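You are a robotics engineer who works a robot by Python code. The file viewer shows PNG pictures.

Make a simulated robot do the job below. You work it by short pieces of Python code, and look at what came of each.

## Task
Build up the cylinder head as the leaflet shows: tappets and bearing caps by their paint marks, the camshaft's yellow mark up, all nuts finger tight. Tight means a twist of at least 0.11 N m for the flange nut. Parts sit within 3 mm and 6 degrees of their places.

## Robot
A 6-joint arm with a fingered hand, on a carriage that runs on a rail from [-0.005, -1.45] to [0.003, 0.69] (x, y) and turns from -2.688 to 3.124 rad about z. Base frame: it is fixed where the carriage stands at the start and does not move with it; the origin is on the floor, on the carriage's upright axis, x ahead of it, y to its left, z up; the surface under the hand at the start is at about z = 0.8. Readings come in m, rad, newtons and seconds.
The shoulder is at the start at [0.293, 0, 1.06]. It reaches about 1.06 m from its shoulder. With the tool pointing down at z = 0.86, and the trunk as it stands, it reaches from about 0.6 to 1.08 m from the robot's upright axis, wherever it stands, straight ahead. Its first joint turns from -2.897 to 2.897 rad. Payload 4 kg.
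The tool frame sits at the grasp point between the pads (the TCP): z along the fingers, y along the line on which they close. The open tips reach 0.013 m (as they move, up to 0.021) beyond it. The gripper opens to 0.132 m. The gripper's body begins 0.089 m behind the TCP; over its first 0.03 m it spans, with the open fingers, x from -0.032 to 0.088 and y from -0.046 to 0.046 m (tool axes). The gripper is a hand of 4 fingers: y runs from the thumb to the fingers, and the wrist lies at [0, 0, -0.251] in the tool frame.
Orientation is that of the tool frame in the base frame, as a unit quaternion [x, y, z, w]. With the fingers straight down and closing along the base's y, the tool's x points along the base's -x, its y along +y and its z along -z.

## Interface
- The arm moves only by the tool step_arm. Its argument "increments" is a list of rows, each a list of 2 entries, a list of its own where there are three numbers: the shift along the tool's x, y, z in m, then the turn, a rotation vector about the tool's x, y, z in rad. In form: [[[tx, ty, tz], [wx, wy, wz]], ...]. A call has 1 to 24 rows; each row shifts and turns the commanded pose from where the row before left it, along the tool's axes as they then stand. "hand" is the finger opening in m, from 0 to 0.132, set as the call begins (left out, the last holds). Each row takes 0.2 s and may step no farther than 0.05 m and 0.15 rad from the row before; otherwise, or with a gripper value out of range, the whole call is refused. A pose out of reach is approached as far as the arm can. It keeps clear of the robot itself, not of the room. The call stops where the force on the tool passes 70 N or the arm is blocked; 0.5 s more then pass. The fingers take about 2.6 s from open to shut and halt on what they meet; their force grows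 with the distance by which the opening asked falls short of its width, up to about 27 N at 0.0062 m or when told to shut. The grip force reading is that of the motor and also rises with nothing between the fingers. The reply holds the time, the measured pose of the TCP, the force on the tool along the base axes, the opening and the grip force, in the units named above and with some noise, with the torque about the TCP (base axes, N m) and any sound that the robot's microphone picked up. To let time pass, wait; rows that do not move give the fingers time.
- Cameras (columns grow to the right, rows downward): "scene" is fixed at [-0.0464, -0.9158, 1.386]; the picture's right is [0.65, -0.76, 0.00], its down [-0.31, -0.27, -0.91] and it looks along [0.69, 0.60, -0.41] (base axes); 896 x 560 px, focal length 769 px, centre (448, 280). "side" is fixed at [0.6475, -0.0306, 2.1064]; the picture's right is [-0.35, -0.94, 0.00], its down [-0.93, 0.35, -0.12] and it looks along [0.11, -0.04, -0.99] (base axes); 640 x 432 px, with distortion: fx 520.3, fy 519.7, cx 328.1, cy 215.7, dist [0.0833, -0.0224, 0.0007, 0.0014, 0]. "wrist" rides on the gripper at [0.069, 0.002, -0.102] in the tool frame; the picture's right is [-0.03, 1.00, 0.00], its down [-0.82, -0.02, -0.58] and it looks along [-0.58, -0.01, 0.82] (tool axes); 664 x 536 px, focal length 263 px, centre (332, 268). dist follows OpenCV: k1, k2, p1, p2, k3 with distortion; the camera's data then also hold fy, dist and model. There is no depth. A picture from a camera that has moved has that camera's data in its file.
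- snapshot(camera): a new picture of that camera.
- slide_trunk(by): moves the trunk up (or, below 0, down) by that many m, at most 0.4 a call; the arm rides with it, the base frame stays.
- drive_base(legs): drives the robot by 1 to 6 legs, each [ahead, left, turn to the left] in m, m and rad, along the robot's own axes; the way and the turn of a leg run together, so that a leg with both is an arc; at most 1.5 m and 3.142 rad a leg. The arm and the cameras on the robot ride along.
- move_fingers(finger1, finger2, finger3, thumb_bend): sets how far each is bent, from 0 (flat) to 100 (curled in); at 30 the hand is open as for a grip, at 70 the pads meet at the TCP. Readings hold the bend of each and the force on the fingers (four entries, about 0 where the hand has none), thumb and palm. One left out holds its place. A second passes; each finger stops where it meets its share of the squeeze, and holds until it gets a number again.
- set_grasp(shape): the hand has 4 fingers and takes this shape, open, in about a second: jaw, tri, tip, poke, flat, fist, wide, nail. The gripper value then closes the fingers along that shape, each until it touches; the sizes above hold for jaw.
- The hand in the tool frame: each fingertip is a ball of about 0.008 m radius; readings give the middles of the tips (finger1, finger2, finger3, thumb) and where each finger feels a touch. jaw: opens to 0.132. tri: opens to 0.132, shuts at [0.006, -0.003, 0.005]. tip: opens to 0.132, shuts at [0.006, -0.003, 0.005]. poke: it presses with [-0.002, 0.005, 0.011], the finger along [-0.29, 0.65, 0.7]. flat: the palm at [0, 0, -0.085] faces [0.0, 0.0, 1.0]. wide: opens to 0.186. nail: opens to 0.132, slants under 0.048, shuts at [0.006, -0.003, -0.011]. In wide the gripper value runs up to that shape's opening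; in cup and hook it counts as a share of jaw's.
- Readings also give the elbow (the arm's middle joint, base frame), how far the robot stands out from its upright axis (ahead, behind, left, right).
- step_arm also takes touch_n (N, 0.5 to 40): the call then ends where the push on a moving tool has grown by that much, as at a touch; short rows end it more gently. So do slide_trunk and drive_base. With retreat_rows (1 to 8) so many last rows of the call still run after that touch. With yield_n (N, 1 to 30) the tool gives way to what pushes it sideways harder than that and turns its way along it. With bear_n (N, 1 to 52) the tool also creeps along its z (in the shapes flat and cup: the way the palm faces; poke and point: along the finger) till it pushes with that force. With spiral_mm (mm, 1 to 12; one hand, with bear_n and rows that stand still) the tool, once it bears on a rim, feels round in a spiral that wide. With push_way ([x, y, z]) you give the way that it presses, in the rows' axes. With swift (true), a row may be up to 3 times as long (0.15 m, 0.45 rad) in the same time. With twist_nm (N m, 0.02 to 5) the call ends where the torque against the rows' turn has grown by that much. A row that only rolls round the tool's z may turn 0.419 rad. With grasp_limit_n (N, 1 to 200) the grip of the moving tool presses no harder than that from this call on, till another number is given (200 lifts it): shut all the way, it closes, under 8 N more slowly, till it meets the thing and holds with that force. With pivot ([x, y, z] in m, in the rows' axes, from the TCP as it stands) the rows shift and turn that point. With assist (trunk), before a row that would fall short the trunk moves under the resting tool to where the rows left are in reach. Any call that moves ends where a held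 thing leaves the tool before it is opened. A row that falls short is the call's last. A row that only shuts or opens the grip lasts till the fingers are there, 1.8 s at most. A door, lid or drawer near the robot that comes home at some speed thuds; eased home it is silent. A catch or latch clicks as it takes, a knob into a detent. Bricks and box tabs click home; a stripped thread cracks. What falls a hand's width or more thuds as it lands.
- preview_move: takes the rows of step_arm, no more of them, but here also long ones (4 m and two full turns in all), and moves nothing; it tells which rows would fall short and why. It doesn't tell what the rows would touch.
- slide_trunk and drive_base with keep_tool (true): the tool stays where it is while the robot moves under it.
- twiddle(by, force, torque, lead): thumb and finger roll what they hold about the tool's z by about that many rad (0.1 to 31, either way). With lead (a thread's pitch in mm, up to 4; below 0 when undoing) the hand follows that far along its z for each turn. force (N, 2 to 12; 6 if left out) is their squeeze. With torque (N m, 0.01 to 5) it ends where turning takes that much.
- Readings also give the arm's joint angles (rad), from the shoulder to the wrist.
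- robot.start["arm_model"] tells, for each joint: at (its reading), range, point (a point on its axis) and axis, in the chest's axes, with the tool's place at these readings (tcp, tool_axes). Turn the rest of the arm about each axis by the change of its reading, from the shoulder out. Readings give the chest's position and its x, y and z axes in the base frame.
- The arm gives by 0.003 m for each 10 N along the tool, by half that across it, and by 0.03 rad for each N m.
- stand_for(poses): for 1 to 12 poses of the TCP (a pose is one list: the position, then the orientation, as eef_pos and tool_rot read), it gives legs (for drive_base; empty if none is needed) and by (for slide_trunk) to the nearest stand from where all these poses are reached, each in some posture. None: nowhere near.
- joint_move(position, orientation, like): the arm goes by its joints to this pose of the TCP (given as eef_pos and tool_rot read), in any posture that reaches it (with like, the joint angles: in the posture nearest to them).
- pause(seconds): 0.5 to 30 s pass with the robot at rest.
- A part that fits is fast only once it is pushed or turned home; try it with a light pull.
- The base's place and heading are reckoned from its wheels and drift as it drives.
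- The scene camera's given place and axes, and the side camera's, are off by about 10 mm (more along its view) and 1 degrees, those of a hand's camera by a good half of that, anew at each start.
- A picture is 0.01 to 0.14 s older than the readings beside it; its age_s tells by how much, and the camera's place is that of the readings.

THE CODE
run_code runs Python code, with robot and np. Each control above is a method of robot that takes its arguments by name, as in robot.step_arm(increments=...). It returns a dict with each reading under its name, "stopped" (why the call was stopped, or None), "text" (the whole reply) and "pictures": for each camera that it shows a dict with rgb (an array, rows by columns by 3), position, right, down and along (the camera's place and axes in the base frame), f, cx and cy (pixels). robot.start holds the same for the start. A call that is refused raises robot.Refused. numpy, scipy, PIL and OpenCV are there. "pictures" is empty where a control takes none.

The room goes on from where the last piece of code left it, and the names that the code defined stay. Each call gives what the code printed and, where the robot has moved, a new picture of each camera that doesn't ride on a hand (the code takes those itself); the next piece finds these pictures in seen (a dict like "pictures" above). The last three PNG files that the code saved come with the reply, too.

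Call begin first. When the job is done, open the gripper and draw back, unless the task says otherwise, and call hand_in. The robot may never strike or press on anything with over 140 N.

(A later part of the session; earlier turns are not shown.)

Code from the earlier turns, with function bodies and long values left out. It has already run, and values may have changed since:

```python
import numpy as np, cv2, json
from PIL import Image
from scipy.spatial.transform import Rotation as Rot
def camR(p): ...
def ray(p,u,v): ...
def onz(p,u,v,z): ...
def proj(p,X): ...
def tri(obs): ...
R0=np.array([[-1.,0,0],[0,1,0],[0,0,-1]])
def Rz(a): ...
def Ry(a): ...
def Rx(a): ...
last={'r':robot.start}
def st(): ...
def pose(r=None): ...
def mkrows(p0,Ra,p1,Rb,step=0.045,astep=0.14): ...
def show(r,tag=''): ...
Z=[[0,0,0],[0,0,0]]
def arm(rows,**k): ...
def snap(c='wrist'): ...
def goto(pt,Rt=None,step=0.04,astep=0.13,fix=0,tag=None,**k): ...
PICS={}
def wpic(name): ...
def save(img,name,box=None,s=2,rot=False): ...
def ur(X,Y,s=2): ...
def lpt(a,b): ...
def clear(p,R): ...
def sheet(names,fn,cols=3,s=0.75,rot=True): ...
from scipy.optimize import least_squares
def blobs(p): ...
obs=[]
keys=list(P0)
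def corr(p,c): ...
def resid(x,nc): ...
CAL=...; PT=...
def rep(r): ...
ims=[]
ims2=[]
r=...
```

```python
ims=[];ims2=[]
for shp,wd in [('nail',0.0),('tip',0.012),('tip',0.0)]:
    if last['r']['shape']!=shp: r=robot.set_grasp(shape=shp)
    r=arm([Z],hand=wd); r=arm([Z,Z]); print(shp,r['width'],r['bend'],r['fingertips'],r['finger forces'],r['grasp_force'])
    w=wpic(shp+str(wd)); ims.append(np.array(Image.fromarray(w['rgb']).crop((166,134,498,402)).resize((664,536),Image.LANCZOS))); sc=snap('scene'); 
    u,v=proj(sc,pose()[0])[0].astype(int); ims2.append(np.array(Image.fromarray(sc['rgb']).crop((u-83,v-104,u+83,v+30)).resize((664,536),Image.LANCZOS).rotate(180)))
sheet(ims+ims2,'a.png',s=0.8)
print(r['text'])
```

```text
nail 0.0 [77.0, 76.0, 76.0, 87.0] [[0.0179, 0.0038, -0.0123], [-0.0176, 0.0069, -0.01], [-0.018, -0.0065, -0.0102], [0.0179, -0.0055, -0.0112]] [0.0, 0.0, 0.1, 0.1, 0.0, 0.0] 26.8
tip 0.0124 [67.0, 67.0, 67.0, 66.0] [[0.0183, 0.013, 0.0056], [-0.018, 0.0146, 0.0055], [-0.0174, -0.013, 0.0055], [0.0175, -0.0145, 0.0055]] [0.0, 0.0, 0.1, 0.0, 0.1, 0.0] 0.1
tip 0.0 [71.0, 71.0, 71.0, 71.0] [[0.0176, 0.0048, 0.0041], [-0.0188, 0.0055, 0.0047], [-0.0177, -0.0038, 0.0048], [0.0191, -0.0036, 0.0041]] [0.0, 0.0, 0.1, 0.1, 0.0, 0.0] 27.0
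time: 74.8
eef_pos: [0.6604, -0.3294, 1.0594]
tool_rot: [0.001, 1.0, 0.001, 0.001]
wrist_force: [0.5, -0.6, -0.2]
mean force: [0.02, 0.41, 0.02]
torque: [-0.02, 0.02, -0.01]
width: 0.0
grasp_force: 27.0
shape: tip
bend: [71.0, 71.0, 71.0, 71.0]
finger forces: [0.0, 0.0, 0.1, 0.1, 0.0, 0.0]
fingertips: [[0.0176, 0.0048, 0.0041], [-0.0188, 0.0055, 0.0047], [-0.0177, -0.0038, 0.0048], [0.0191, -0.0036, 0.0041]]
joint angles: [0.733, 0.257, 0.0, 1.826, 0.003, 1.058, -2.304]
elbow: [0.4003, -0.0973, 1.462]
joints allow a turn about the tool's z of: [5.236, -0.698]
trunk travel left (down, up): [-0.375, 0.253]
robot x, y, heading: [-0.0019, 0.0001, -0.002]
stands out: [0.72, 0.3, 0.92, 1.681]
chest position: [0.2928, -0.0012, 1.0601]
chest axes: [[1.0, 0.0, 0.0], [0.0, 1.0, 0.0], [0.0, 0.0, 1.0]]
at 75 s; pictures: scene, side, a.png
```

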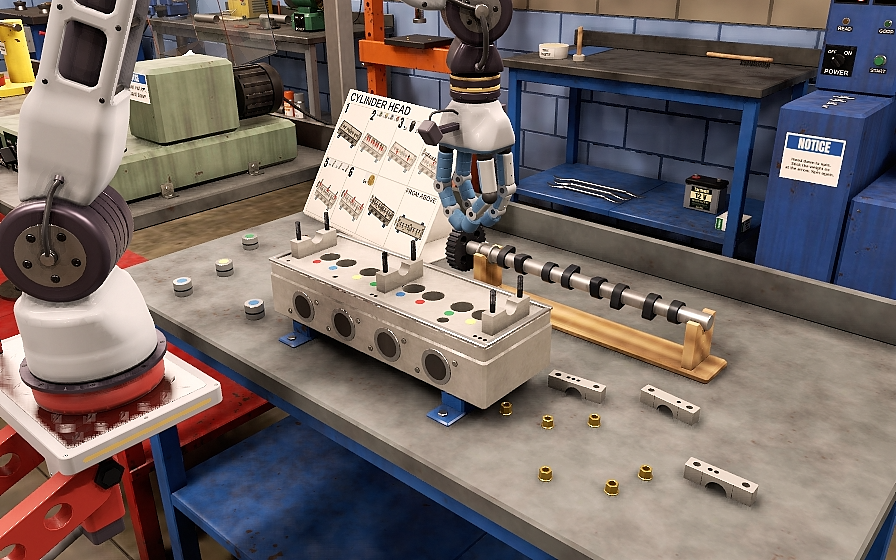

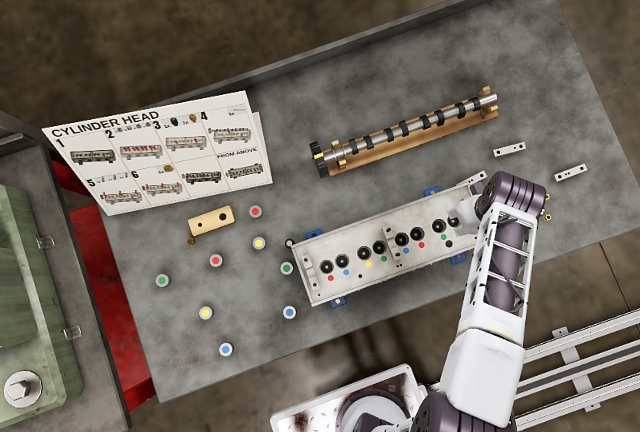

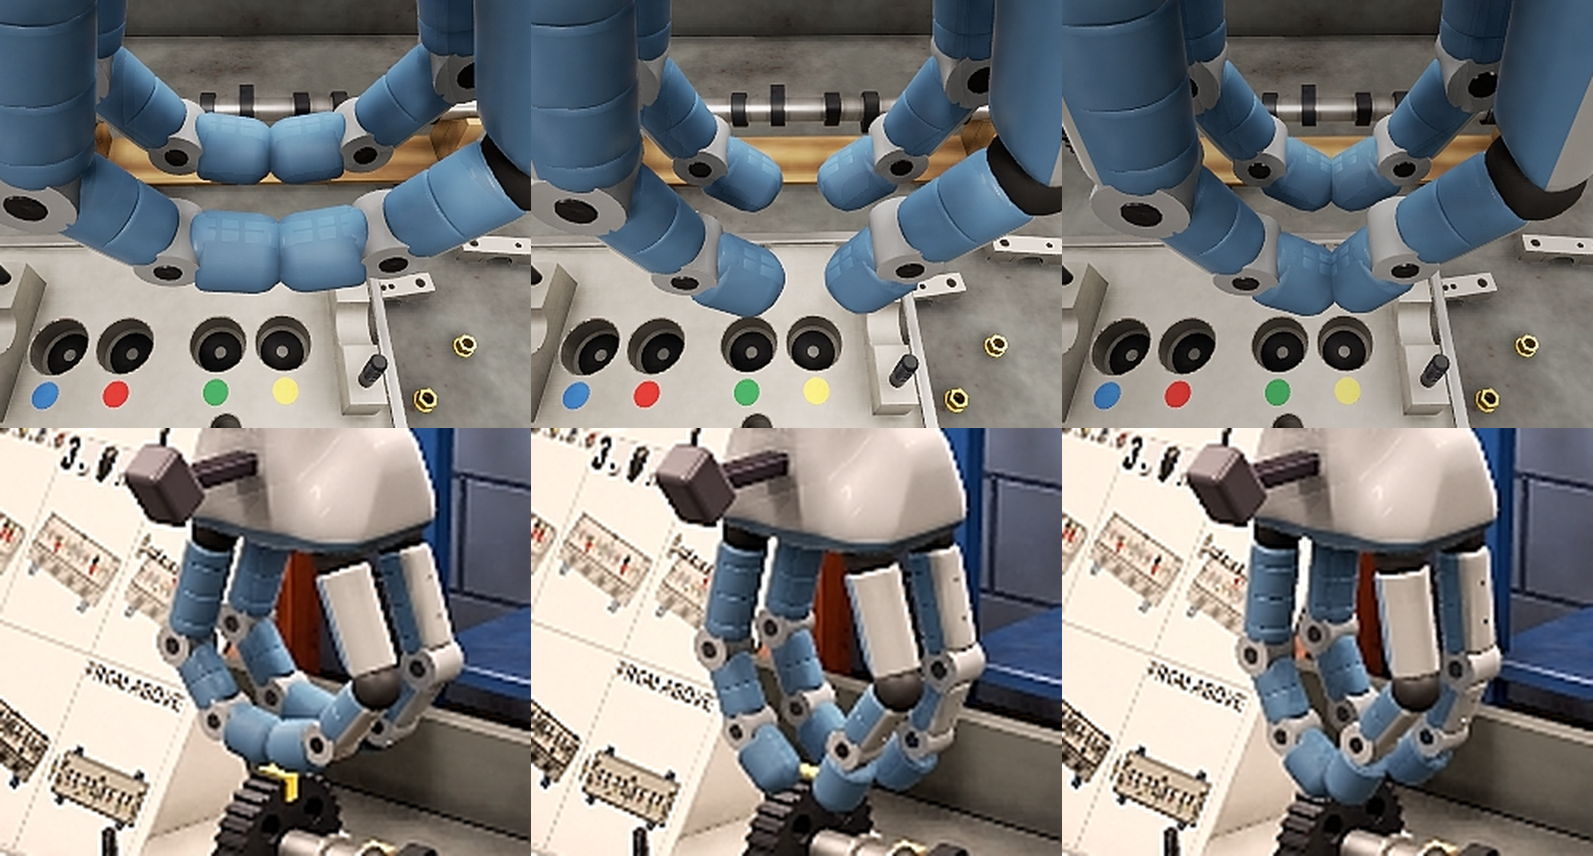

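```python
names=['o1','l1']+[f's{i}' for i in range(14)]
# nominal mount from the average of all pictures
allp=[PICS[k] for k in PICS]
MP=np.mean([p['tR'].T@(np.array(p['position'])-p['tp']) for p in allp],0)
MR=Rot.from_matrix([p['tR'].T@camR(p) for p in allp]).mean().as_matrix()
print(MP,MR)
def toolpose_of(p):
    # mean of the two noisy readings
    R2=camR(p)@MR.T; R=Rot.from_matrix([R2,p['tR']]).mean().as_matrix()
    return 0.5*(p['tp']+np.array(p['position'])-R2@MP),R
def mkcam(tp,tR,c=None,rgb=None):
    c=CAL if c is None else c
    R=tR@MR; pos=tp+tR@MP+R@c[:3]; R=R@Rot.from_rotvec(c[3:6]).as_matrix()
    return dict(position=pos,right=R[:,0],down=R[:,1],along=R[:,2],f=262.7*(1+c[6]),cx=332.,cy=268.,rgb=rgb,tp=tp,tR=tR)
TP={nm:toolpose_of(PICS[nm]) for nm in names}
def unpack(x):
    c=x[:7]; D=x[7:7+6*len(names)].reshape(-1,6); X=x[7+6*len(names):].reshape(-1,3); return c,D,X
def cams(c,D): return {nm:mkcam(TP[nm][0]+D[i,:3],Rot.from_rotvec(D[i,3:]).as_matrix()@TP[nm][1],c,PICS[nm]['rgb']) for i,nm in enumerate(names)}
def resid2(x):
    c,D,X=unpack(x); cs=cams(c,D)
    r=np.concatenate([proj(cs[nm],X[keys.index(k)])[0]-[u,v] for nm,k,u,v,a in obs])/0.2
    return np.concatenate([r,(D[:,:3]/0.0007).ravel(),(D[:,3:]/0.0015).ravel(),[c[6]/0.002]])
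x0=np.concatenate([CAL,np.zeros(6*len(names)),np.array([PT[k] for k in keys]).ravel()])
s=least_squares(resid2,x0,loss='soft_l1',f_scale=2,x_scale='jac')
c,D,X=unpack(s.x); rr=resid2(s.x)[:2*len(obs)].reshape(-1,2)*0.2
cov=np.linalg.inv(s.jac.T@s.jac)
print(c,np.sqrt(np.diag(cov))[:7],'rms',np.sqrt((rr**2).sum(1).mean()))
print(D*1000)
CAL=c.copy(); PT=dict(zip(keys,X)); CS=cams(c,D)
for k in keys: print(k,PT[k])
def rect(cam,z,x0,x1,y0,y1,res=0.00025,grid=0.01):
    # picture: up = +x, left = +y
    xs=np.arange(x1,x0,-res); ys=np.arange(y1,y0,-res)
    XX,YY=np.meshgrid(xs,ys,indexing='ij'); P=np.stack([XX.ravel(),YY.ravel(),np.full(XX.size,z)],1)
    uv=(proj(cam,P)-0.5).astype(np.float32).reshape(*XX.shape,2)
    im=cv2.remap(cam['rgb'],uv[...,0],uv[...,1],cv2.INTER_CUBIC)
    if grid:
        for x in np.arange(np.ceil(x0/grid)*grid,x1,grid):
            i=int(round((x1-x)/res)); cv2.line(im,(0,i),(8,i),(255,0,0),1); cv2.putText(im,'%d'%round(x*1000),(10,i+4),0,0.4,(255,0,0),1)
        for y in np.arange(np.ceil(y0/grid)*grid,y1,grid):
            j=int(round((y1-y)/res)); cv2.line(im,(j,0),(j,8),(255,0,0),1); cv2.putText(im,'%d'%round(y*1000),(j-16,20),0,0.35,(255,0,0),1)
    return im
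Image.fromarray(np.vstack([rect(CS['s7'],0.921,0.60,0.75,-0.25,0.05),rect(CS['s13'],0.921,0.60,0.75,-0.43,-0.13)[:,:1200]])).save('a.png')
```

```text
[ 0.0689  0.0014 -0.1016] [[-0.0253 -0.8158 -0.5778]
 [ 0.9997 -0.0208 -0.0144]
 [-0.0003 -0.578   0.816 ]]
[ 0.0019 -0.0028 -0.0032 -0.0027 -0.0015 -0.0066  0.0004] [0.0003 0.0015 0.002  0.001  0.001  0.001  0.0013] rms 0.209912221723176
[[-0.4402 -0.0752  0.8073 -1.0539  0.7251  0.136 ]
 [ 0.0248 -0.065   0.041  -0.0875 -0.0213  0.0192]
 [ 0.5038  0.1224  0.6222 -0.0132 -0.1277 -0.6512]
 [ 0.7982 -0.0847 -0.282  -0.891  -0.2429 -0.8527]
 [-0.0412 -0.1386 -0.702   0.5652  0.8716  0.2615]
 [ 0.1948 -0.7442  0.538  -0.3189  0.2472 -0.5545]
 [-0.6899  0.1331  0.3432  0.1544  0.0327  0.8483]
 [-0.308   0.3855  0.3318  0.6851  0.0693 -0.8975]
 [-0.2249  0.1633 -0.4823 -0.2532 -0.5085 -1.42  ]
 [ 0.0976  0.2927  0.3272  1.0244 -0.096  -1.0236]
 [-0.1523 -0.4562 -0.8101 -0.0733 -0.0122 -0.0934]
 [ 0.3553 -0.3089 -0.7681 -5.2185  1.1074  2.8694]
 [ 0.4295  0.8139 -0.0896  0.6506 -0.2248 -0.2673]
 [-0.4046  0.7146  0.0505  0.0354  0.2102  0.5269]
 [ 0.141   0.1244  0.4648  0.4085 -1.3457  0.2615]
 [-0.2383 -0.9459 -0.4795 -0.1137  0.019   1.5693]]
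g1 [0.7812 0.3645 0.8255]
r1 [0.7818 0.2264 0.8255]
r2 [0.8638 0.0944 0.8252]
y1 [0.7855 0.1125 0.8253]
y2 [0.6696 0.2901 0.8254]
b1 [0.5704 0.2717 0.8255]
b2 [0.5998 0.0982 0.8257]
g2 [0.703  0.0687 0.8255]
rD0 [ 0.6431 -0.0256  0.9192]
bD1 [ 0.6429 -0.0636  0.9192]
yD2 [ 0.6427 -0.1174  0.919 ]
gD3 [ 0.6426 -0.1556  0.9189]
bD4 [ 0.6423 -0.2099  0.9189]
rD5 [ 0.6422 -0.2478  0.9188]
gD6 [ 0.6419 -0.3019  0.9187]
yD7 [ 0.6418 -0.34    0.9187]
at 75 s; pictures: a.png
```

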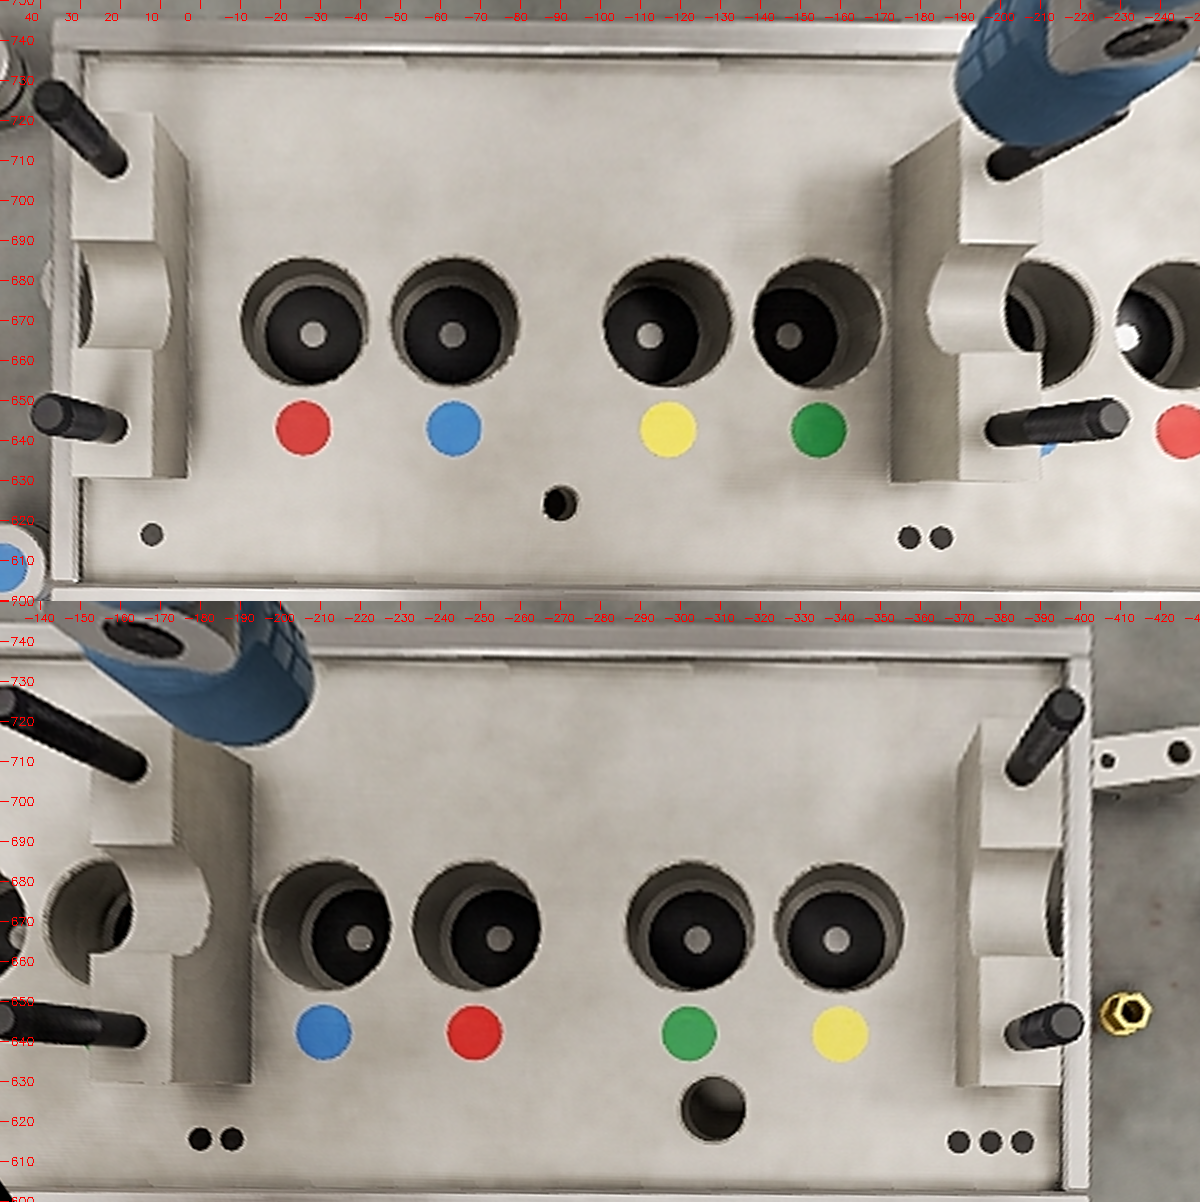

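```python
from scipy.ndimage import map_coordinates, gaussian_filter1d
def circfit(cam,c,r,sign=+1,span=0.002,angs=None,chan=None,it=2,fixr=False):
    # horizontal circle at height c[2]; sign=+1: brighter outside
    g=cam['rgb'].astype(float); g=g.mean(2) if chan is None else chan(g)
    c=np.array(c,float); angs=np.radians(np.arange(0,360,5) if angs is None else np.array(angs))
    for _ in range(it):
        rs=np.linspace(r-span,r+span,81); P=c+np.stack([np.cos(angs)[:,None]*rs,np.sin(angs)[:,None]*rs,0*angs[:,None]*rs],2)
        uv=proj(cam,P.reshape(-1,3))-0.5; v=map_coordinates(g,[uv[:,1],uv[:,0]],order=3,mode='nearest').reshape(len(angs),-1)
        d=sign*gaussian_filter1d(v,3,axis=1,order=1); j=d.argmax(1); rr=rs[j]; w=d.max(1); ok=(j>0)&(j<80)&(w>0.3*np.median(w))
        pts=c[:2]+np.stack([np.cos(angs),np.sin(angs)],1)*rr[:,None]; pts=pts[ok]
        r_=r
        s=least_squares(lambda x:np.linalg.norm(pts-x[:2],axis=1)-(r_ if fixr else x[2]),[c[0],c[1],r],loss='cauchy',f_scale=0.00015)
        c[:2]=s.x[:2]; r=r if fixr else s.x[2]
    return c,r,np.median(np.abs(s.fun))
for i in range(8):
    d=PT[[k for k in keys if k.endswith(f'D{i}')][0]]
    nm='s7' if i<4 else 's13'
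    c,r,e=circfit(CS[nm],d+[0.027,0,-0.0002],0.016); print(i,c,r,e,c-d)
print('small',circfit(CS['s7'],[0.624,-0.0905,0.9188],0.0045),circfit(CS['s11'],[0.624,-0.0905,0.9188],0.0045))
print('large',circfit(CS['s13'],[0.623,-0.308,0.9186],0.008),circfit(CS['s11'],[0.623,-0.308,0.9186],0.008))
print('tappet',circfit(CS['s0'],PT['r1']-[0,0,0.0003],0.015,sign=-1),circfit(CS['s2'],PT['y2']-[0,0,0.0003],0.015,sign=-1))
def rp(nm,x1,y1,px,py,z=0.921,res=0.00025):
    X=[x1-py*res,y1-px*res,z]; return (CS[nm],*proj(CS[nm],X)[0])
def height_given_xy(o,xy):
    O,d=ray(*o); t=(np.array(xy)-O[:2])@d[:2]/(d[:2]@d[:2]); return O+t*d
print('mid near stud top',tri([rp('s7',.75,.05,1110,417),rp('s13',.75,-.13,2,420)]))
print('mid near stud foot',tri([rp('s7',.75,.05,1002,430),rp('s13',.75,-.13,130,431)]))
print('mid far stud foot',tri([rp('s7',.75,.05,1002,164),rp('s13',.75,-.13,130,166)]))
print('tower corner',tri([rp('s7',.75,.05,961,481),rp('s13',.75,-.13,91,482)]),tri([rp('s7',.75,.05,1041,481),rp('s13',.75,-.13,172,482)]))
print('valve tip',height_given_xy(rp('s7',.75,.05,789,335),[0.6696,-0.1557]))
Image.fromarray(np.vstack([rect(CS['s7'],0.945,0.61,0.73,-0.25,0.05),rect(CS['s13'],0.945,0.61,0.73,-0.43,-0.13)[:,:1200]])).save('a.png')
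```

```text
0 [ 0.67   -0.0257  0.919 ] 0.016188698926058225 5.992654096097921e-05 [ 0.0269 -0.0001 -0.0002]
1 [ 0.67   -0.0636  0.919 ] 0.01617988275369142 0.00010805918644495038 [ 0.0271 -0.     -0.0002]
2 [ 0.6698 -0.1174  0.9188] 0.01623440631530149 8.576661134737304e-05 [ 0.0271  0.     -0.0002]
3 [ 0.6696 -0.1553  0.9187] 0.016270571690018824 8.491313032964187e-05 [ 0.027   0.0003 -0.0002]
4 [ 0.6694 -0.2102  0.9187] 0.016312518321314123 5.9805718126838825e-05 [ 0.0271 -0.0003 -0.0002]
5 [ 0.6692 -0.2481  0.9186] 0.016244553799830124 7.662484449686563e-05 [ 0.027  -0.0003 -0.0002]
6 [ 0.6691 -0.3021  0.9185] 0.016257088411942667 9.71139198116689e-05 [ 0.0271 -0.0002 -0.0002]
7 [ 0.6689 -0.34    0.9185] 0.01631878046043793 0.00010218513670666798 [ 0.027  -0.     -0.0002]
small (array([ 0.6241, -0.0903,  0.9188]), np.float64(0.004269289746101497), np.float64(7.183843316561737e-05)) (array([ 0.6241, -0.091 ,  0.9188]), np.float64(0.00445784851625751), np.float64(0.0001204434890300283))
large (array([ 0.6231, -0.308 ,  0.9186]), np.float64(0.008201899534450519), np.float64(4.98038559118702e-05)) (array([ 0.623 , -0.3073,  0.9186]), np.float64(0.008211387057228878), np.float64(5.2102473404209114e-05))
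tappet (array([0.7813, 0.2264, 0.8252]), np.float64(0.01569454474550514), np.float64(0.00014357912678037744)) (array([0.6698, 0.2898, 0.8251]), np.float64(0.015281022834861803), np.float64(5.325177340378528e-05))
mid near stud top [ 0.6403 -0.1824  0.9765]
mid near stud foot [ 0.6404 -0.1828  0.9469]
mid far stud foot [ 0.6986 -0.1827  0.9469]
tower corner [ 0.6292 -0.174   0.9466] [ 0.6292 -0.1917  0.9465]
valve tip [ 0.6699 -0.1556  0.9017]
at 75 s; pictures: a.png
```

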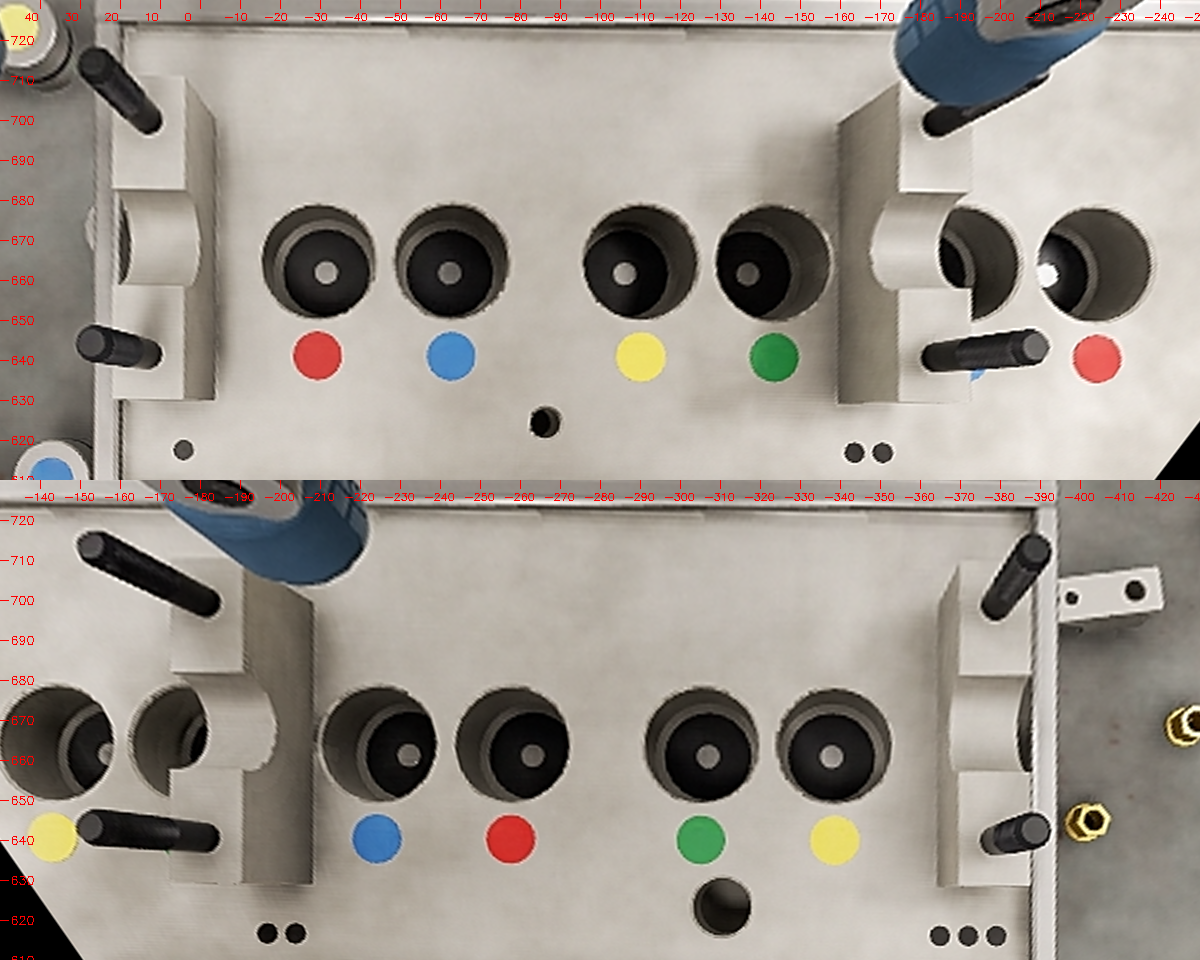

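```python
def mf(**k):
    r=robot.move_fingers(**k); last['r']=r; return r
def fing(r=None):
    r=r or last['r']; print(' w',r['width'],'g',r['grasp_force'],r['shape'],'bend',r['bend'],'tips',np.round(np.array(r['fingertips'])*1000,1).tolist(),'ff',r['finger forces'])
ims=[];ims2=[]
def shot():
    w=snap(); ims.append(w['rgb']); sc=snap('scene')
    u,v=proj(sc,pose()[0])[0].astype(int); ims2.append(np.array(Image.fromarray(sc['rgb']).crop((u-83,v-104,u+83,v+30)).resize((664,536),Image.LANCZOS).rotate(180)))
for wd in (0.045,0.07,0.1):
    r=arm([Z],hand=wd); r=arm([Z,Z]); fing()
mf(finger1=55,thumb_bend=55,finger2=15,finger3=15); mf(finger2=15); fing()
mf(finger2=0,finger3=0); mf(finger2=0); fing(); shot()
mf(finger2=85,finger3=85); mf(finger2=85); mf(finger2=85); fing(); shot()
mf(finger2=100,finger3=100); mf(finger2=100); fing(); shot()
sheet(ims+ims2,'a.png',s=0.7)
print(last['r']['text'])
```

```text
w 0.0451 g 0.0 tip bend [57.0, 57.0, 56.0, 56.0] tips [[18.6, 29.9, 5.1], [-17.6, 29.5, 4.6], [-17.1, -30.8, 5.3], [18.1, -31.7, 4.9]] ff [0.0, 0.0, 0.0, 0.0, 0.1, 0.0]
 w 0.0696 g 0.0 tip bend [49.0, 49.0, 49.0, 49.0] tips [[18.2, 42.7, 5.9], [-17.9, 42.6, 5.5], [-18.2, -42.6, 5.0], [18.6, -42.7, 5.4]] ff [0.0, 0.1, 0.0, 0.1, 0.1, 0.0]
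 w 0.0977 g 0.0 tip bend [40.0, 40.0, 40.0, 41.0] tips [[18.0, 57.0, 5.3], [-18.1, 57.0, 5.2], [-18.1, -57.6, 5.3], [18.7, -57.7, 6.0]] ff [0.0, 0.0, 0.0, 0.1, 0.0, 0.0]
 w 0.0495 g 0.1 fingers bend [55.0, 15.0, 15.0, 44.0] tips [[18.1, 33.0, 5.6], [-18.5, 88.8, -2.1], [-17.8, -90.7, -2.9], [18.4, -30.2, 4.6]] ff [0.0, 0.0, 0.2, 0.1, 0.0, 0.0]
 w 0.0475 g 0.1 fingers bend [55.0, 0.0, 0.0, 44.0] tips [[18.1, 33.0, 5.6], [-17.9, 104.3, -12.7], [-18.6, -104.1, -13.6], [18.1, -28.8, 4.1]] ff [0.0, 0.0, 0.0, 0.1, 0.0, 0.0]
 w 0.051 g 0.1 fingers bend [55.0, 67.0, 79.0, 55.0] tips [[18.1, 33.0, 5.6], [-17.7, 10.9, 8.1], [-17.9, 6.5, -7.7], [18.1, -33.1, 5.3]] ff [0.1, 0.1, 0.0, 0.1, 0.0, 0.0]
 w 0.0468 g 0.1 fingers bend [55.0, 81.0, 98.0, 41.0] tips [[18.1, 33.0, 5.6], [-18.1, -8.6, -9.7], [-17.1, 18.0, -42.2], [18.2, -29.5, 3.2]] ff [0.0, 0.0, 0.1, 0.0, 0.0, 0.0]
time: 90.0
eef_pos: [0.6604, -0.3294, 1.0594]
tool_rot: [0.001, 1.0, 0.001, 0.001]
wrist_force: [0.7, 0.1, 0.1]
mean force: [0.13, -0.21, 0.09]
torque: [0.0, -0.02, -0.01]
width: 0.0468
grasp_force: 0.1
shape: fingers
bend: [55.0, 81.0, 98.0, 41.0]
finger forces: [0.0, 0.0, 0.1, 0.0, 0.0, 0.0]
fingertips: [[0.0181, 0.033, 0.0056], [-0.0181, -0.0086, -0.0097], [-0.0171, 0.018, -0.0422], [0.0182, -0.0295, 0.0032]]
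joint angles: [0.733, 0.257, 0.0, 1.826, 0.003, 1.058, -2.304]
elbow: [0.4003, -0.0973, 1.462]
trunk travel left (down, up): [-0.375, 0.253]
robot x, y, heading: [-0.0019, 0.0001, -0.002]
stands out: [0.72, 0.3, 0.92, 1.681]
chest position: [0.2928, -0.0012, 1.0601]
chest axes: [[1.0, 0.0, 0.0], [0.0, 1.0, 0.0], [0.0, 0.0, 1.0]]
at 90 s; pictures: scene, side, a.png
```

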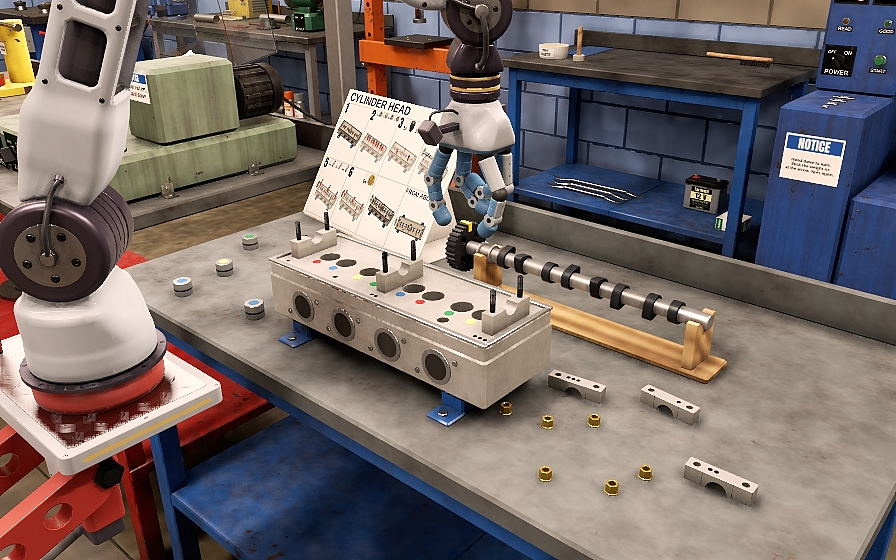

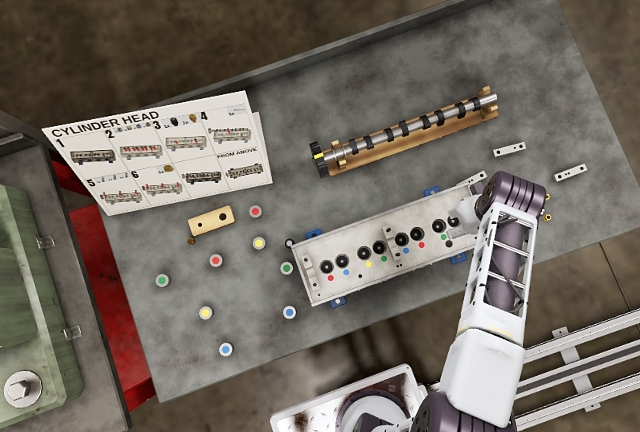

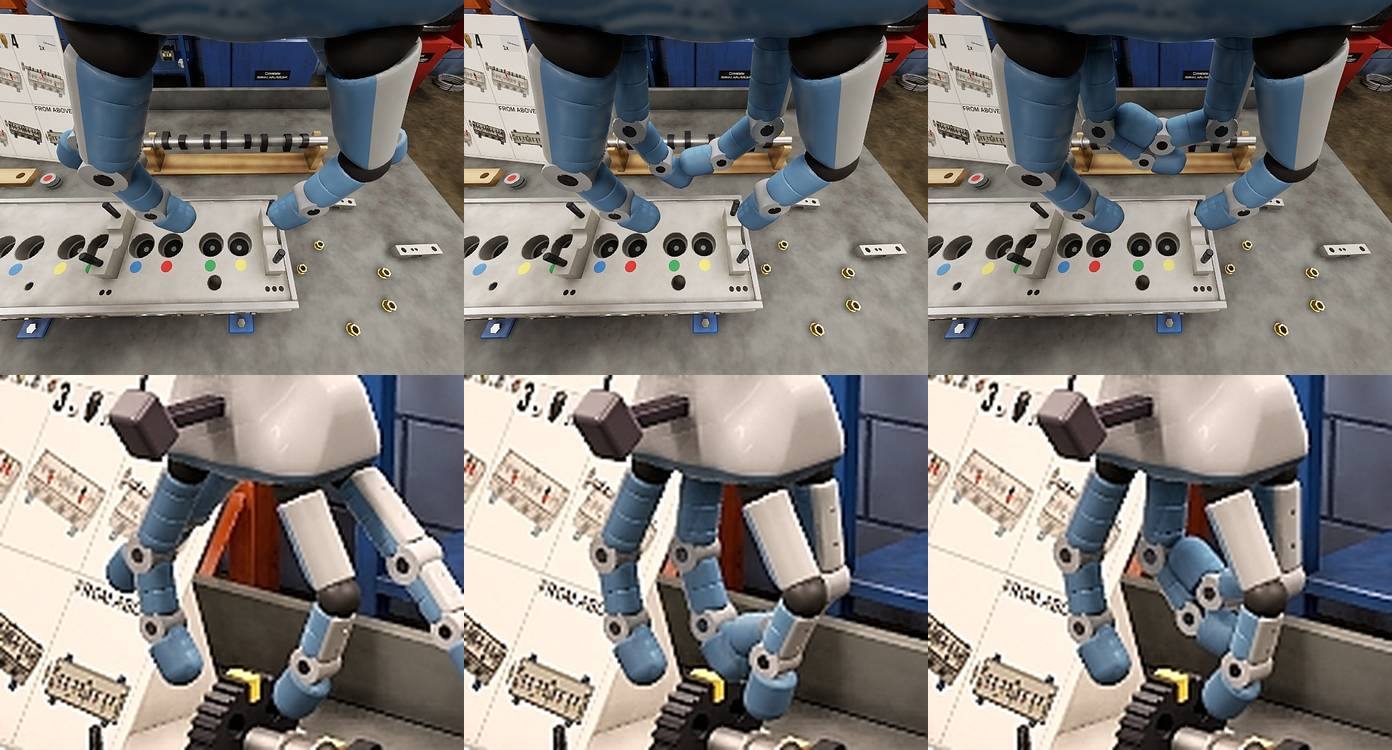

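```python
mf(finger2=30,finger3=30,finger1=30,thumb_bend=30); mf(finger2=30); r=robot.set_grasp(shape='tip'); r=arm([Z,Z],hand=0.132); fing()
def go(pt,Rt=None,**k):
    tag=k.pop('tag',None); r=goto(pt,Rt,**k)
    if not r['stopped']: r=arm([Z])
    if tag is not None: show(r,tag)
    return r
tv=[([0.70,-0.25,1.03],Ry(25)@R0),([0.60,-0.2,1.03],Ry(-18)@R0),([0.68,-0.22,1.05],Rx(22)@R0),([0.68,-0.14,1.05],Rx(-22)@R0),([0.67,-0.14,1.03],Rz(-90)@Ry(25)@R0),([0.67,-0.12,1.03],Rz(-180)@Ry(20)@R0),([0.67,-0.25,1.03],Rz(-265)@Ry(10)@R0)]
for i,(p,R) in enumerate(tv):
    r=go(p,R,tag=i); wpic(f't{i}')
    if r['stopped']: break
def addobs(nm,cam,tol=0.008):
    for c,u,v,a,k in blobs(PICS[nm]):
        for key,X in PT.items():
            if key[0]==c and ray(cam,u,v)[1][2]<0 and np.linalg.norm(onz(cam,u,v,X[2])-X)<tol: obs.append((nm,key,u,v,a))
for i in range(len(tv)):
    nm=f't{i}'; TP[nm]=toolpose_of(PICS[nm]); names.append(nm); addobs(nm,mkcam(*TP[nm]))
def runBA():
    global CAL,PT,CS
    x0=np.concatenate([CAL,np.zeros(6*len(names)),np.array([PT[k] for k in keys]).ravel()])
    s=least_squares(resid2,x0,loss='soft_l1',f_scale=2,x_scale='jac')
    c,D,X=unpack(s.x); rr=resid2(s.x)[:2*len(obs)].reshape(-1,2)*0.2
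    cov=np.linalg.inv(s.jac.T@s.jac)
    print(len(obs),c,np.sqrt(np.diag(cov))[:7],'rms',np.sqrt((rr**2).sum(1).mean()))
    CAL=c.copy(); PT=dict(zip(keys,X)); CS=cams(c,D); return D
D=runBA(); print(D[-7:]*1000)
for k in keys: print(k,PT[k])
```

```text
w 0.1315 g 0.1 tip bend [30.0, 30.0, 30.0, 30.0] tips [[18.3, 74.6, 4.8], [-18.2, 73.8, 3.6], [-17.7, -73.5, 5.1], [18.3, -74.0, 5.4]] ff [0.0, 0.0, 0.0, 0.0, 0.0, 0.0]
0 t 95.4 p [ 0.6998 -0.2502  1.031 ] rpy [-0.05 25.07 -0.25] F [-1.2, 0.2, -0.3] T [-0.03, -0.01, 0.02] w 0.1315 g 0.1 stop None
1 t 97.3 p [ 0.5986 -0.2002  1.0294] rpy [  0.04 -18.06   0.46] F [0.1, 0.2, 0.7] T [-0.01, 0.0, -0.01] w 0.1315 g 0.0 stop None
2 t 98.8 p [ 0.6774 -0.2203  1.0488] rpy [22.26 -0.07 -0.25] F [0.1, -0.1, 0.8] T [0.01, -0.01, 0.01] w 0.1315 g 0.0 stop None
3 t 100.7 p [ 0.6815 -0.1398  1.0502] rpy [-22.15   0.29  -0.29] F [0.2, 0.0, -1.3] T [0.01, 0.03, 0.04] w 0.1315 g 0.0 stop None
4 t 104.2 p [ 0.6698 -0.139   1.0303] rpy [  0.16  24.99 -90.05] F [-0.4, -0.9, 0.0] T [0.0, -0.01, 0.01] w 0.1315 g 0.0 stop None
5 t 107.5 p [ 0.6702 -0.1212  1.0299] rpy [  -0.03   20.28 -179.54] F [-1.0, 0.2, 0.6] T [0.03, -0.01, 0.01] w 0.1315 g 0.1 stop None
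6 t 110.6 p [ 0.6704 -0.2484  1.0303] rpy [ 0.18  9.98 94.82] F [1.2, 0.4, 0.9] T [0.03, -0.01, -0.03] w 0.1315 g 0.1 stop None
157 [ 0.0022 -0.0025 -0.0037 -0.0027 -0.0023 -0.007   0.0015] [0.0002 0.0005 0.0007 0.0006 0.0007 0.0008 0.0011] rms 0.43051186158416094
[[-0.373   0.0389 -0.375   0.0918  0.0736  0.4884]
 [-0.8199 -0.1668  0.1664  0.0007  0.3305 -2.7013]
 [ 0.6167 -0.0751  0.9057  0.492   0.6637  0.8982]
 [ 0.1815  0.5004 -0.3549 -2.4473 -1.027  -0.8006]
 [-0.1884  0.5099 -0.5181 -1.3307 -5.1317  2.2129]
 [ 0.0539 -0.314  -0.3919  0.8223  0.2251 -0.5237]
 [-0.207  -0.7254 -0.3149  0.6058 -1.4747 -0.7819]]
g1 [0.7811 0.3644 0.826 ]
r1 [0.7816 0.2263 0.8261]
r2 [0.8637 0.0944 0.8257]
y1 [0.7854 0.1125 0.8257]
y2 [0.6696 0.2899 0.8261]
b1 [0.5705 0.2716 0.8262]
b2 [0.6    0.0985 0.8274]
g2 [0.703  0.0689 0.8263]
rD0 [ 0.6432 -0.0254  0.9198]
bD1 [ 0.643  -0.0635  0.9198]
yD2 [ 0.6428 -0.1174  0.9196]
gD3 [ 0.6427 -0.1552  0.92  ]
bD4 [ 0.6423 -0.2097  0.9195]
rD5 [ 0.6423 -0.2476  0.9194]
gD6 [ 0.642  -0.3016  0.9193]
yD7 [ 0.6419 -0.3397  0.9194]
at 111 s; pictures: scene, side
```

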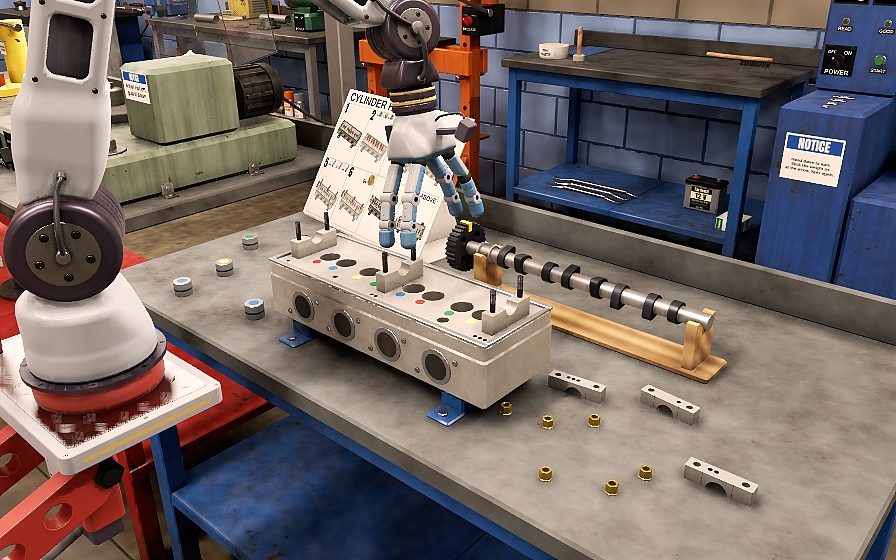

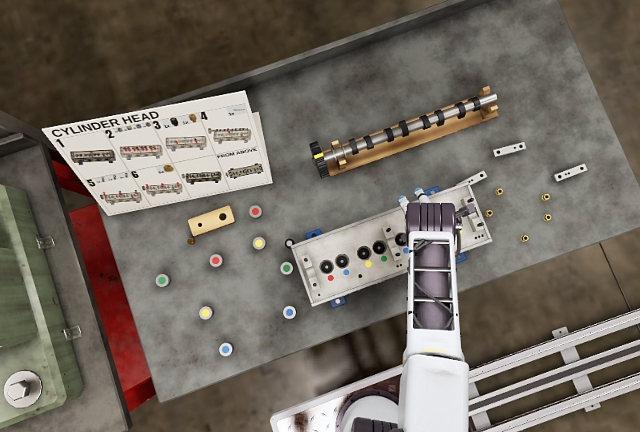

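```python
for th in (1.0,0.6):
    obs=[o for o in obs if np.linalg.norm(proj(CS[o[0]],PT[o[1]])[0]-o[2:4])<th]
    D=runBA()
for k in keys: print(k,PT[k])
DK=[[k for k in keys if k.endswith(f'D{i}')][0] for i in range(8)]
dd=np.array([PT[k] for k in DK]); HY=np.degrees(np.arctan(-np.polyfit(dd[:,1],dd[:,0],1)[0])); HR=Rz(HY)
HO=dd.mean(0)+HR@[0.027,0,-0.0002]; print('head',HO,HY,(dd-HO)@HR)
def H(x,y,z=0): return HO+HR@np.array([x,y,z])
BY=[0.1572,0.1192,0.0652,0.0272,-0.0272,-0.0652,-0.1192,-0.1572]
def curyaw():
    j=last['r']['joint angles']; p,R=pose(); est=np.degrees(-np.pi/2-j[0]-j[6])
    y=np.degrees(np.arctan2(-R[0,1],R[1,1])); return y+360*np.round((est-y)/360)
def TR(yaw,tilt=0): return Rz(yaw)@R0@Ry(tilt)   # tilt<0 lifts the far pair
def mv(pt,yaw=None,tilt=0,step=0.04,astep=0.13,settle=True,tag=None,**k):
    pt=np.array(pt,float); p,R=pose(); y0=curyaw(); yaw=y0 if yaw is None else yaw
    E0=Rot.from_matrix(TR(y0).T@R).as_rotvec(); E1=np.array([0,np.radians(tilt),0])
    n=int(max(1,np.ceil(np.linalg.norm(pt-p)/step),np.ceil(np.hypot(np.radians(yaw-y0),np.linalg.norm(E1-E0))/astep)))
    rows=[];Rc=R
    for i in range(1,n+1):
        s=i/n; Rn=TR(y0+(yaw-y0)*s)@Rot.from_rotvec(E0+(E1-E0)*s).as_matrix()
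        rows.append([list(map(float,Rc.T@(pt-p)/n)),list(map(float,Rot.from_matrix(Rc.T@Rn).as_rotvec()))]); Rc=Rn
    if settle: rows+= [Z]
    while rows:
        r=arm(rows[:24],**k); rows=rows[24:]
        if r['stopped']: print('STOPPED',r['stopped']); break
    if tag is not None: show(r,tag)
    return r
def rel(d,n=1,rot=None,settle=True,tag=None,**k):
    p,R=pose(); d=np.array(d,float); rv=np.zeros(3) if rot is None else R.T@np.array(rot,float)
    rows=[[list(map(float,R.T@d/n)),list(map(float,rv/n))]]*n+([Z] if settle else [])
    r=arm(rows,**k)
    if tag is not None or r['stopped']: show(r,tag or '')
    return r
LM={k:PT[k].copy() for k in keys}
def locate(w=None,verbose=True,use=None):
    w=w or wpic('cur'); tp,tR=toolpose_of(w); cam=mkcam(tp,tR); O=[]
    for c,u,v,a,k in blobs(w):
        if ray(cam,u,v)[1][2]>-0.1: continue
        for key,X in LM.items():
            if key[0]==c and (use is None or key in use) and np.linalg.norm(onz(cam,u,v,X[2])-X)<0.005: O.append((key,u,v))
    def mk(x): return mkcam(tp+x[:3],Rot.from_rotvec(x[3:]).as_matrix()@tR,rgb=w['rgb'])
    def f(x):
        c=mk(x); return np.concatenate([(proj(c,LM[k])[0]-[u,v])/0.25 for k,u,v in O]+[x[:3]/0.0007,x[3:]/0.0015])
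    s=least_squares(f,np.zeros(6),loss='soft_l1',f_scale=2,x_scale=0.001); cam=mk(s.x); cam['n']=len(O)
    if verbose: print(' loc',[o[0] for o in O],'d',s.x*1000,'res',np.round(np.abs(s.fun[:-6]).max()*0.25,2) if O else None,'tp',cam['tp'])
    return cam
print(curyaw(),(TR(0,-10)@[-0.018,0,0]))
cam=locate()
for nm in ('s0','s2','s3'):
    for k in ('r1','y2','b1','g2'):
        if any(o[0]==nm and o[1]==k for o in obs): print(nm,k,circfit(CS[nm],PT[k]-[0,0,0.0003],0.015,sign=-1))
save(PICS['s2'],'a.png',box=(150,250,560,450),s=3.5,rot=True)
```

```text
153 [ 0.0023 -0.0024 -0.0037 -0.0022 -0.0025 -0.0069  0.0014] [0.0002 0.0004 0.0007 0.0006 0.0007 0.0008 0.0011] rms 0.15083158859195048
151 [ 0.0023 -0.0024 -0.0031 -0.0016 -0.0027 -0.0068 -0.0009] [0.0002 0.0004 0.0007 0.0006 0.0006 0.0008 0.0012] rms 0.11392263470435697
g1 [0.7811 0.3645 0.8256]
r1 [0.7817 0.2264 0.8255]
r2 [0.8638 0.0943 0.8253]
y1 [0.7854 0.1125 0.8254]
y2 [0.6696 0.29   0.8257]
b1 [0.5704 0.2717 0.8258]
b2 [0.5996 0.0981 0.8255]
g2 [0.7029 0.0687 0.8256]
rD0 [ 0.6432 -0.0253  0.9194]
bD1 [ 0.643  -0.0634  0.9196]
yD2 [ 0.6428 -0.1174  0.9195]
gD3 [ 0.6426 -0.1553  0.9197]
bD4 [ 0.6423 -0.2096  0.9195]
rD5 [ 0.6422 -0.2475  0.9195]
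gD6 [ 0.6419 -0.3014  0.9195]
yD7 [ 0.6418 -0.3395  0.9195]
head [ 0.6695 -0.1825  0.9193] -0.25955030030709303 [[-0.027   0.1571  0.0001]
 [-0.027   0.119   0.0003]
 [-0.027   0.065   0.0001]
 [-0.027   0.0271  0.0004]
 [-0.0271 -0.0272  0.0001]
 [-0.027  -0.065   0.0002]
 [-0.027  -0.119   0.0001]
 [-0.027  -0.1571  0.0002]]
-265.2128325385936 [0.0177 0.     0.0031]
 loc ['rD0', 'r2', 'rD5', 'y1', 'yD2', 'yD7', 'gD3', 'gD6', 'bD1', 'bD4'] d [-0.1749 -0.4458 -0.367   0.1276 -0.7572 -0.7159] res 2.37 tp [ 0.6707 -0.2493  1.03  ]
s0 r1 (array([0.7813, 0.2264, 0.8252]), np.float64(0.015700106861985582), np.float64(0.00014515478605446))
s0 y2 (array([0.6698, 0.29  , 0.8254]), np.float64(0.015257765953919308), np.float64(5.1994538160737847e-05))
s0 g2 (array([0.7031, 0.0692, 0.8253]), np.float64(0.01591139724499815), np.float64(7.421399535637377e-05))
s2 r1 (array([0.7812, 0.2264, 0.8252]), np.float64(0.015834707143187736), np.float64(0.00018708433153191706))
s2 y2 (array([0.6697, 0.2897, 0.8254]), np.float64(0.015270495523459517), np.float64(5.46807507466069e-05))
s2 g2 (array([0.7028, 0.0692, 0.8253]), np.float64(0.015975466623297654), np.float64(0.00010200956740516465))
s3 r1 (array([0.7813, 0.2263, 0.8252]), np.float64(0.015889886796955), np.float64(9.665436530633363e-05))
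s3 y2 (array([0.6694, 0.2897, 0.8254]), np.float64(0.015375362409459515), np.float64(0.0001083633852771819))
s3 b1 (array([0.5702, 0.2712, 0.8255]), np.float64(0.01543677565732653), np.float64(0.0001267276771843972))
s3 g2 (array([0.703 , 0.069 , 0.8253]), np.float64(0.015947430637878235), np.float64(0.00014193226593526773))
at 111 s; pictures: a.png
```

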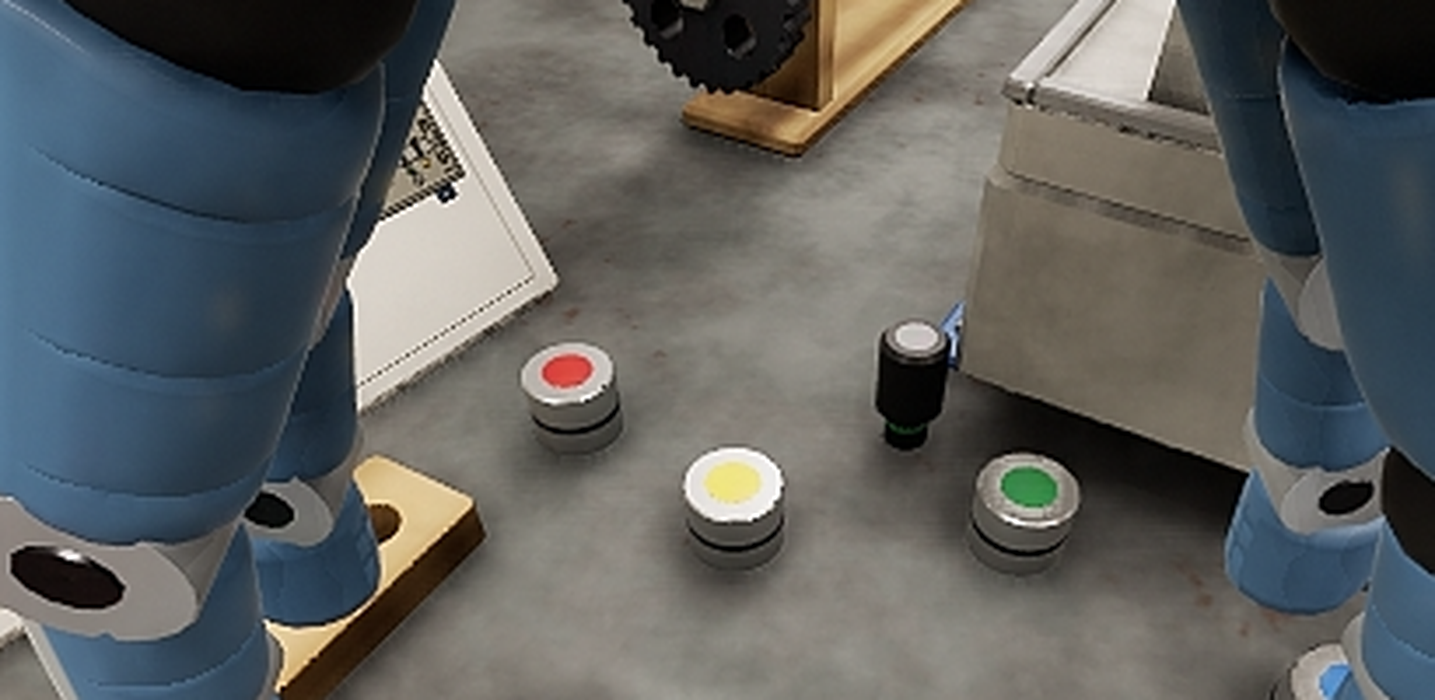

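```python
ZT=0.8255   # height of the paint on a tappet that stands on the bench
NEAR=np.array([0.018,0,0.005]); FAR=np.array([-0.018,0,0.005])
def tcp_for(P,yaw,tilt=0,pin=NEAR): return np.array(P,float)-TR(yaw,tilt)@pin
def curcam(name='cur'):
    w=wpic(name); return mkcam(*toolpose_of(w),rgb=w['rgb'])
def finddot(cam,col,P,tol=0.012):
    best=None
    for c,u,v,a,k in blobs(cam):
        if c!=col or ray(cam,u,v)[1][2]>-0.1: continue
        pts=np.array([onz(cam,x,y,P[2]) for x,y in k]); (x,y),(A,B),an=cv2.fitEllipse((pts[:,:2]*1000).astype(np.float32))
        X=np.array([x/1000,y/1000,P[2]]); d=np.linalg.norm(X-P)
        if d<tol and (best is None or d<best[0]): best=(d,X,(A,B),(u,v))
    return best
def circ(c,r,R=np.eye(3),n=72):
    a=np.linspace(0,2*np.pi,n); return np.array(c)+np.stack([r*np.cos(a),r*np.sin(a),0*a],1)@R.T
def ovl(cam,curves,box,s=5,fn=None,rot=True):
    im=np.array(Image.fromarray(cam['rgb']).crop(box).resize(((box[2]-box[0])*s,(box[3]-box[1])*s),Image.LANCZOS))
    for C,col in curves:
        uv=(proj(cam,C)-box[:2])*s-0.5
        for q in uv: cv2.circle(im,(int(round(q[0])),int(round(q[1]))),1,col,-1)
    if rot: im=np.ascontiguousarray(im[::-1,::-1])
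    if fn: Image.fromarray(im).save(fn)
    return im
GR=(0,255,0);RD=(255,0,0);CY=(0,255,255);MG=(255,0,255)
def centre_on(key,yaw,tilt,zpin,pin=NEAR,n=2,tol=0.0004):
    for i in range(n+1):
        cam=locate(verbose=False); d=finddot(cam,key[0],LM[key]); pp=cam['tp']+cam['tR']@pin
        e=np.array([d[1][0]-pp[0],d[1][1]-pp[1],zpin-pp[2]]); print(' err mm',e*1000,'dot',np.round(d[2],1),'n',cam['n'])
        if np.linalg.norm(e)<tol or i==n: break
        rel(e)
    return cam
mv([0.70,-0.05,1.05],-180,hand=0.046)
mv(tcp_for([0.7817,0.2264,1.0],-90),-90)
mv(tcp_for([0.7817,0.2264,0.85],-90),-90,tag='above')
cam=centre_on('r1',-90,0,0.85)
fing()
save(cam,'a.png',s=1.5,rot=True)
```

```text
above t 117.8 p [0.7849 0.2078 0.8543] rpy [  0.    -0.16 -90.16] F [0.2, 0.3, -0.2] T [-0.01, 0.02, 0.0] w 0.0454 g 0.0 stop None
 err mm [-3.3278 -0.2841  1.6312] dot [17.4 17.6] n 4
 err mm [ 0.3888 -0.3826 -0.0402] dot [17.4 17.6] n 4
 err mm [ 0.2629 -0.432  -0.0105] dot [17.3 17.6] n 4
 w 0.0454 g 0.1 tip bend [56.0, 56.0, 56.0, 56.0] tips [[17.9, 30.8, 5.0], [-17.6, 31.6, 5.7], [-18.6, -30.7, 5.5], [17.9, -30.8, 5.4]] ff [0.0, 0.0, 0.0, 0.1, 0.0, 0.0]
at 119 s; pictures: scene, side, a.png
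```

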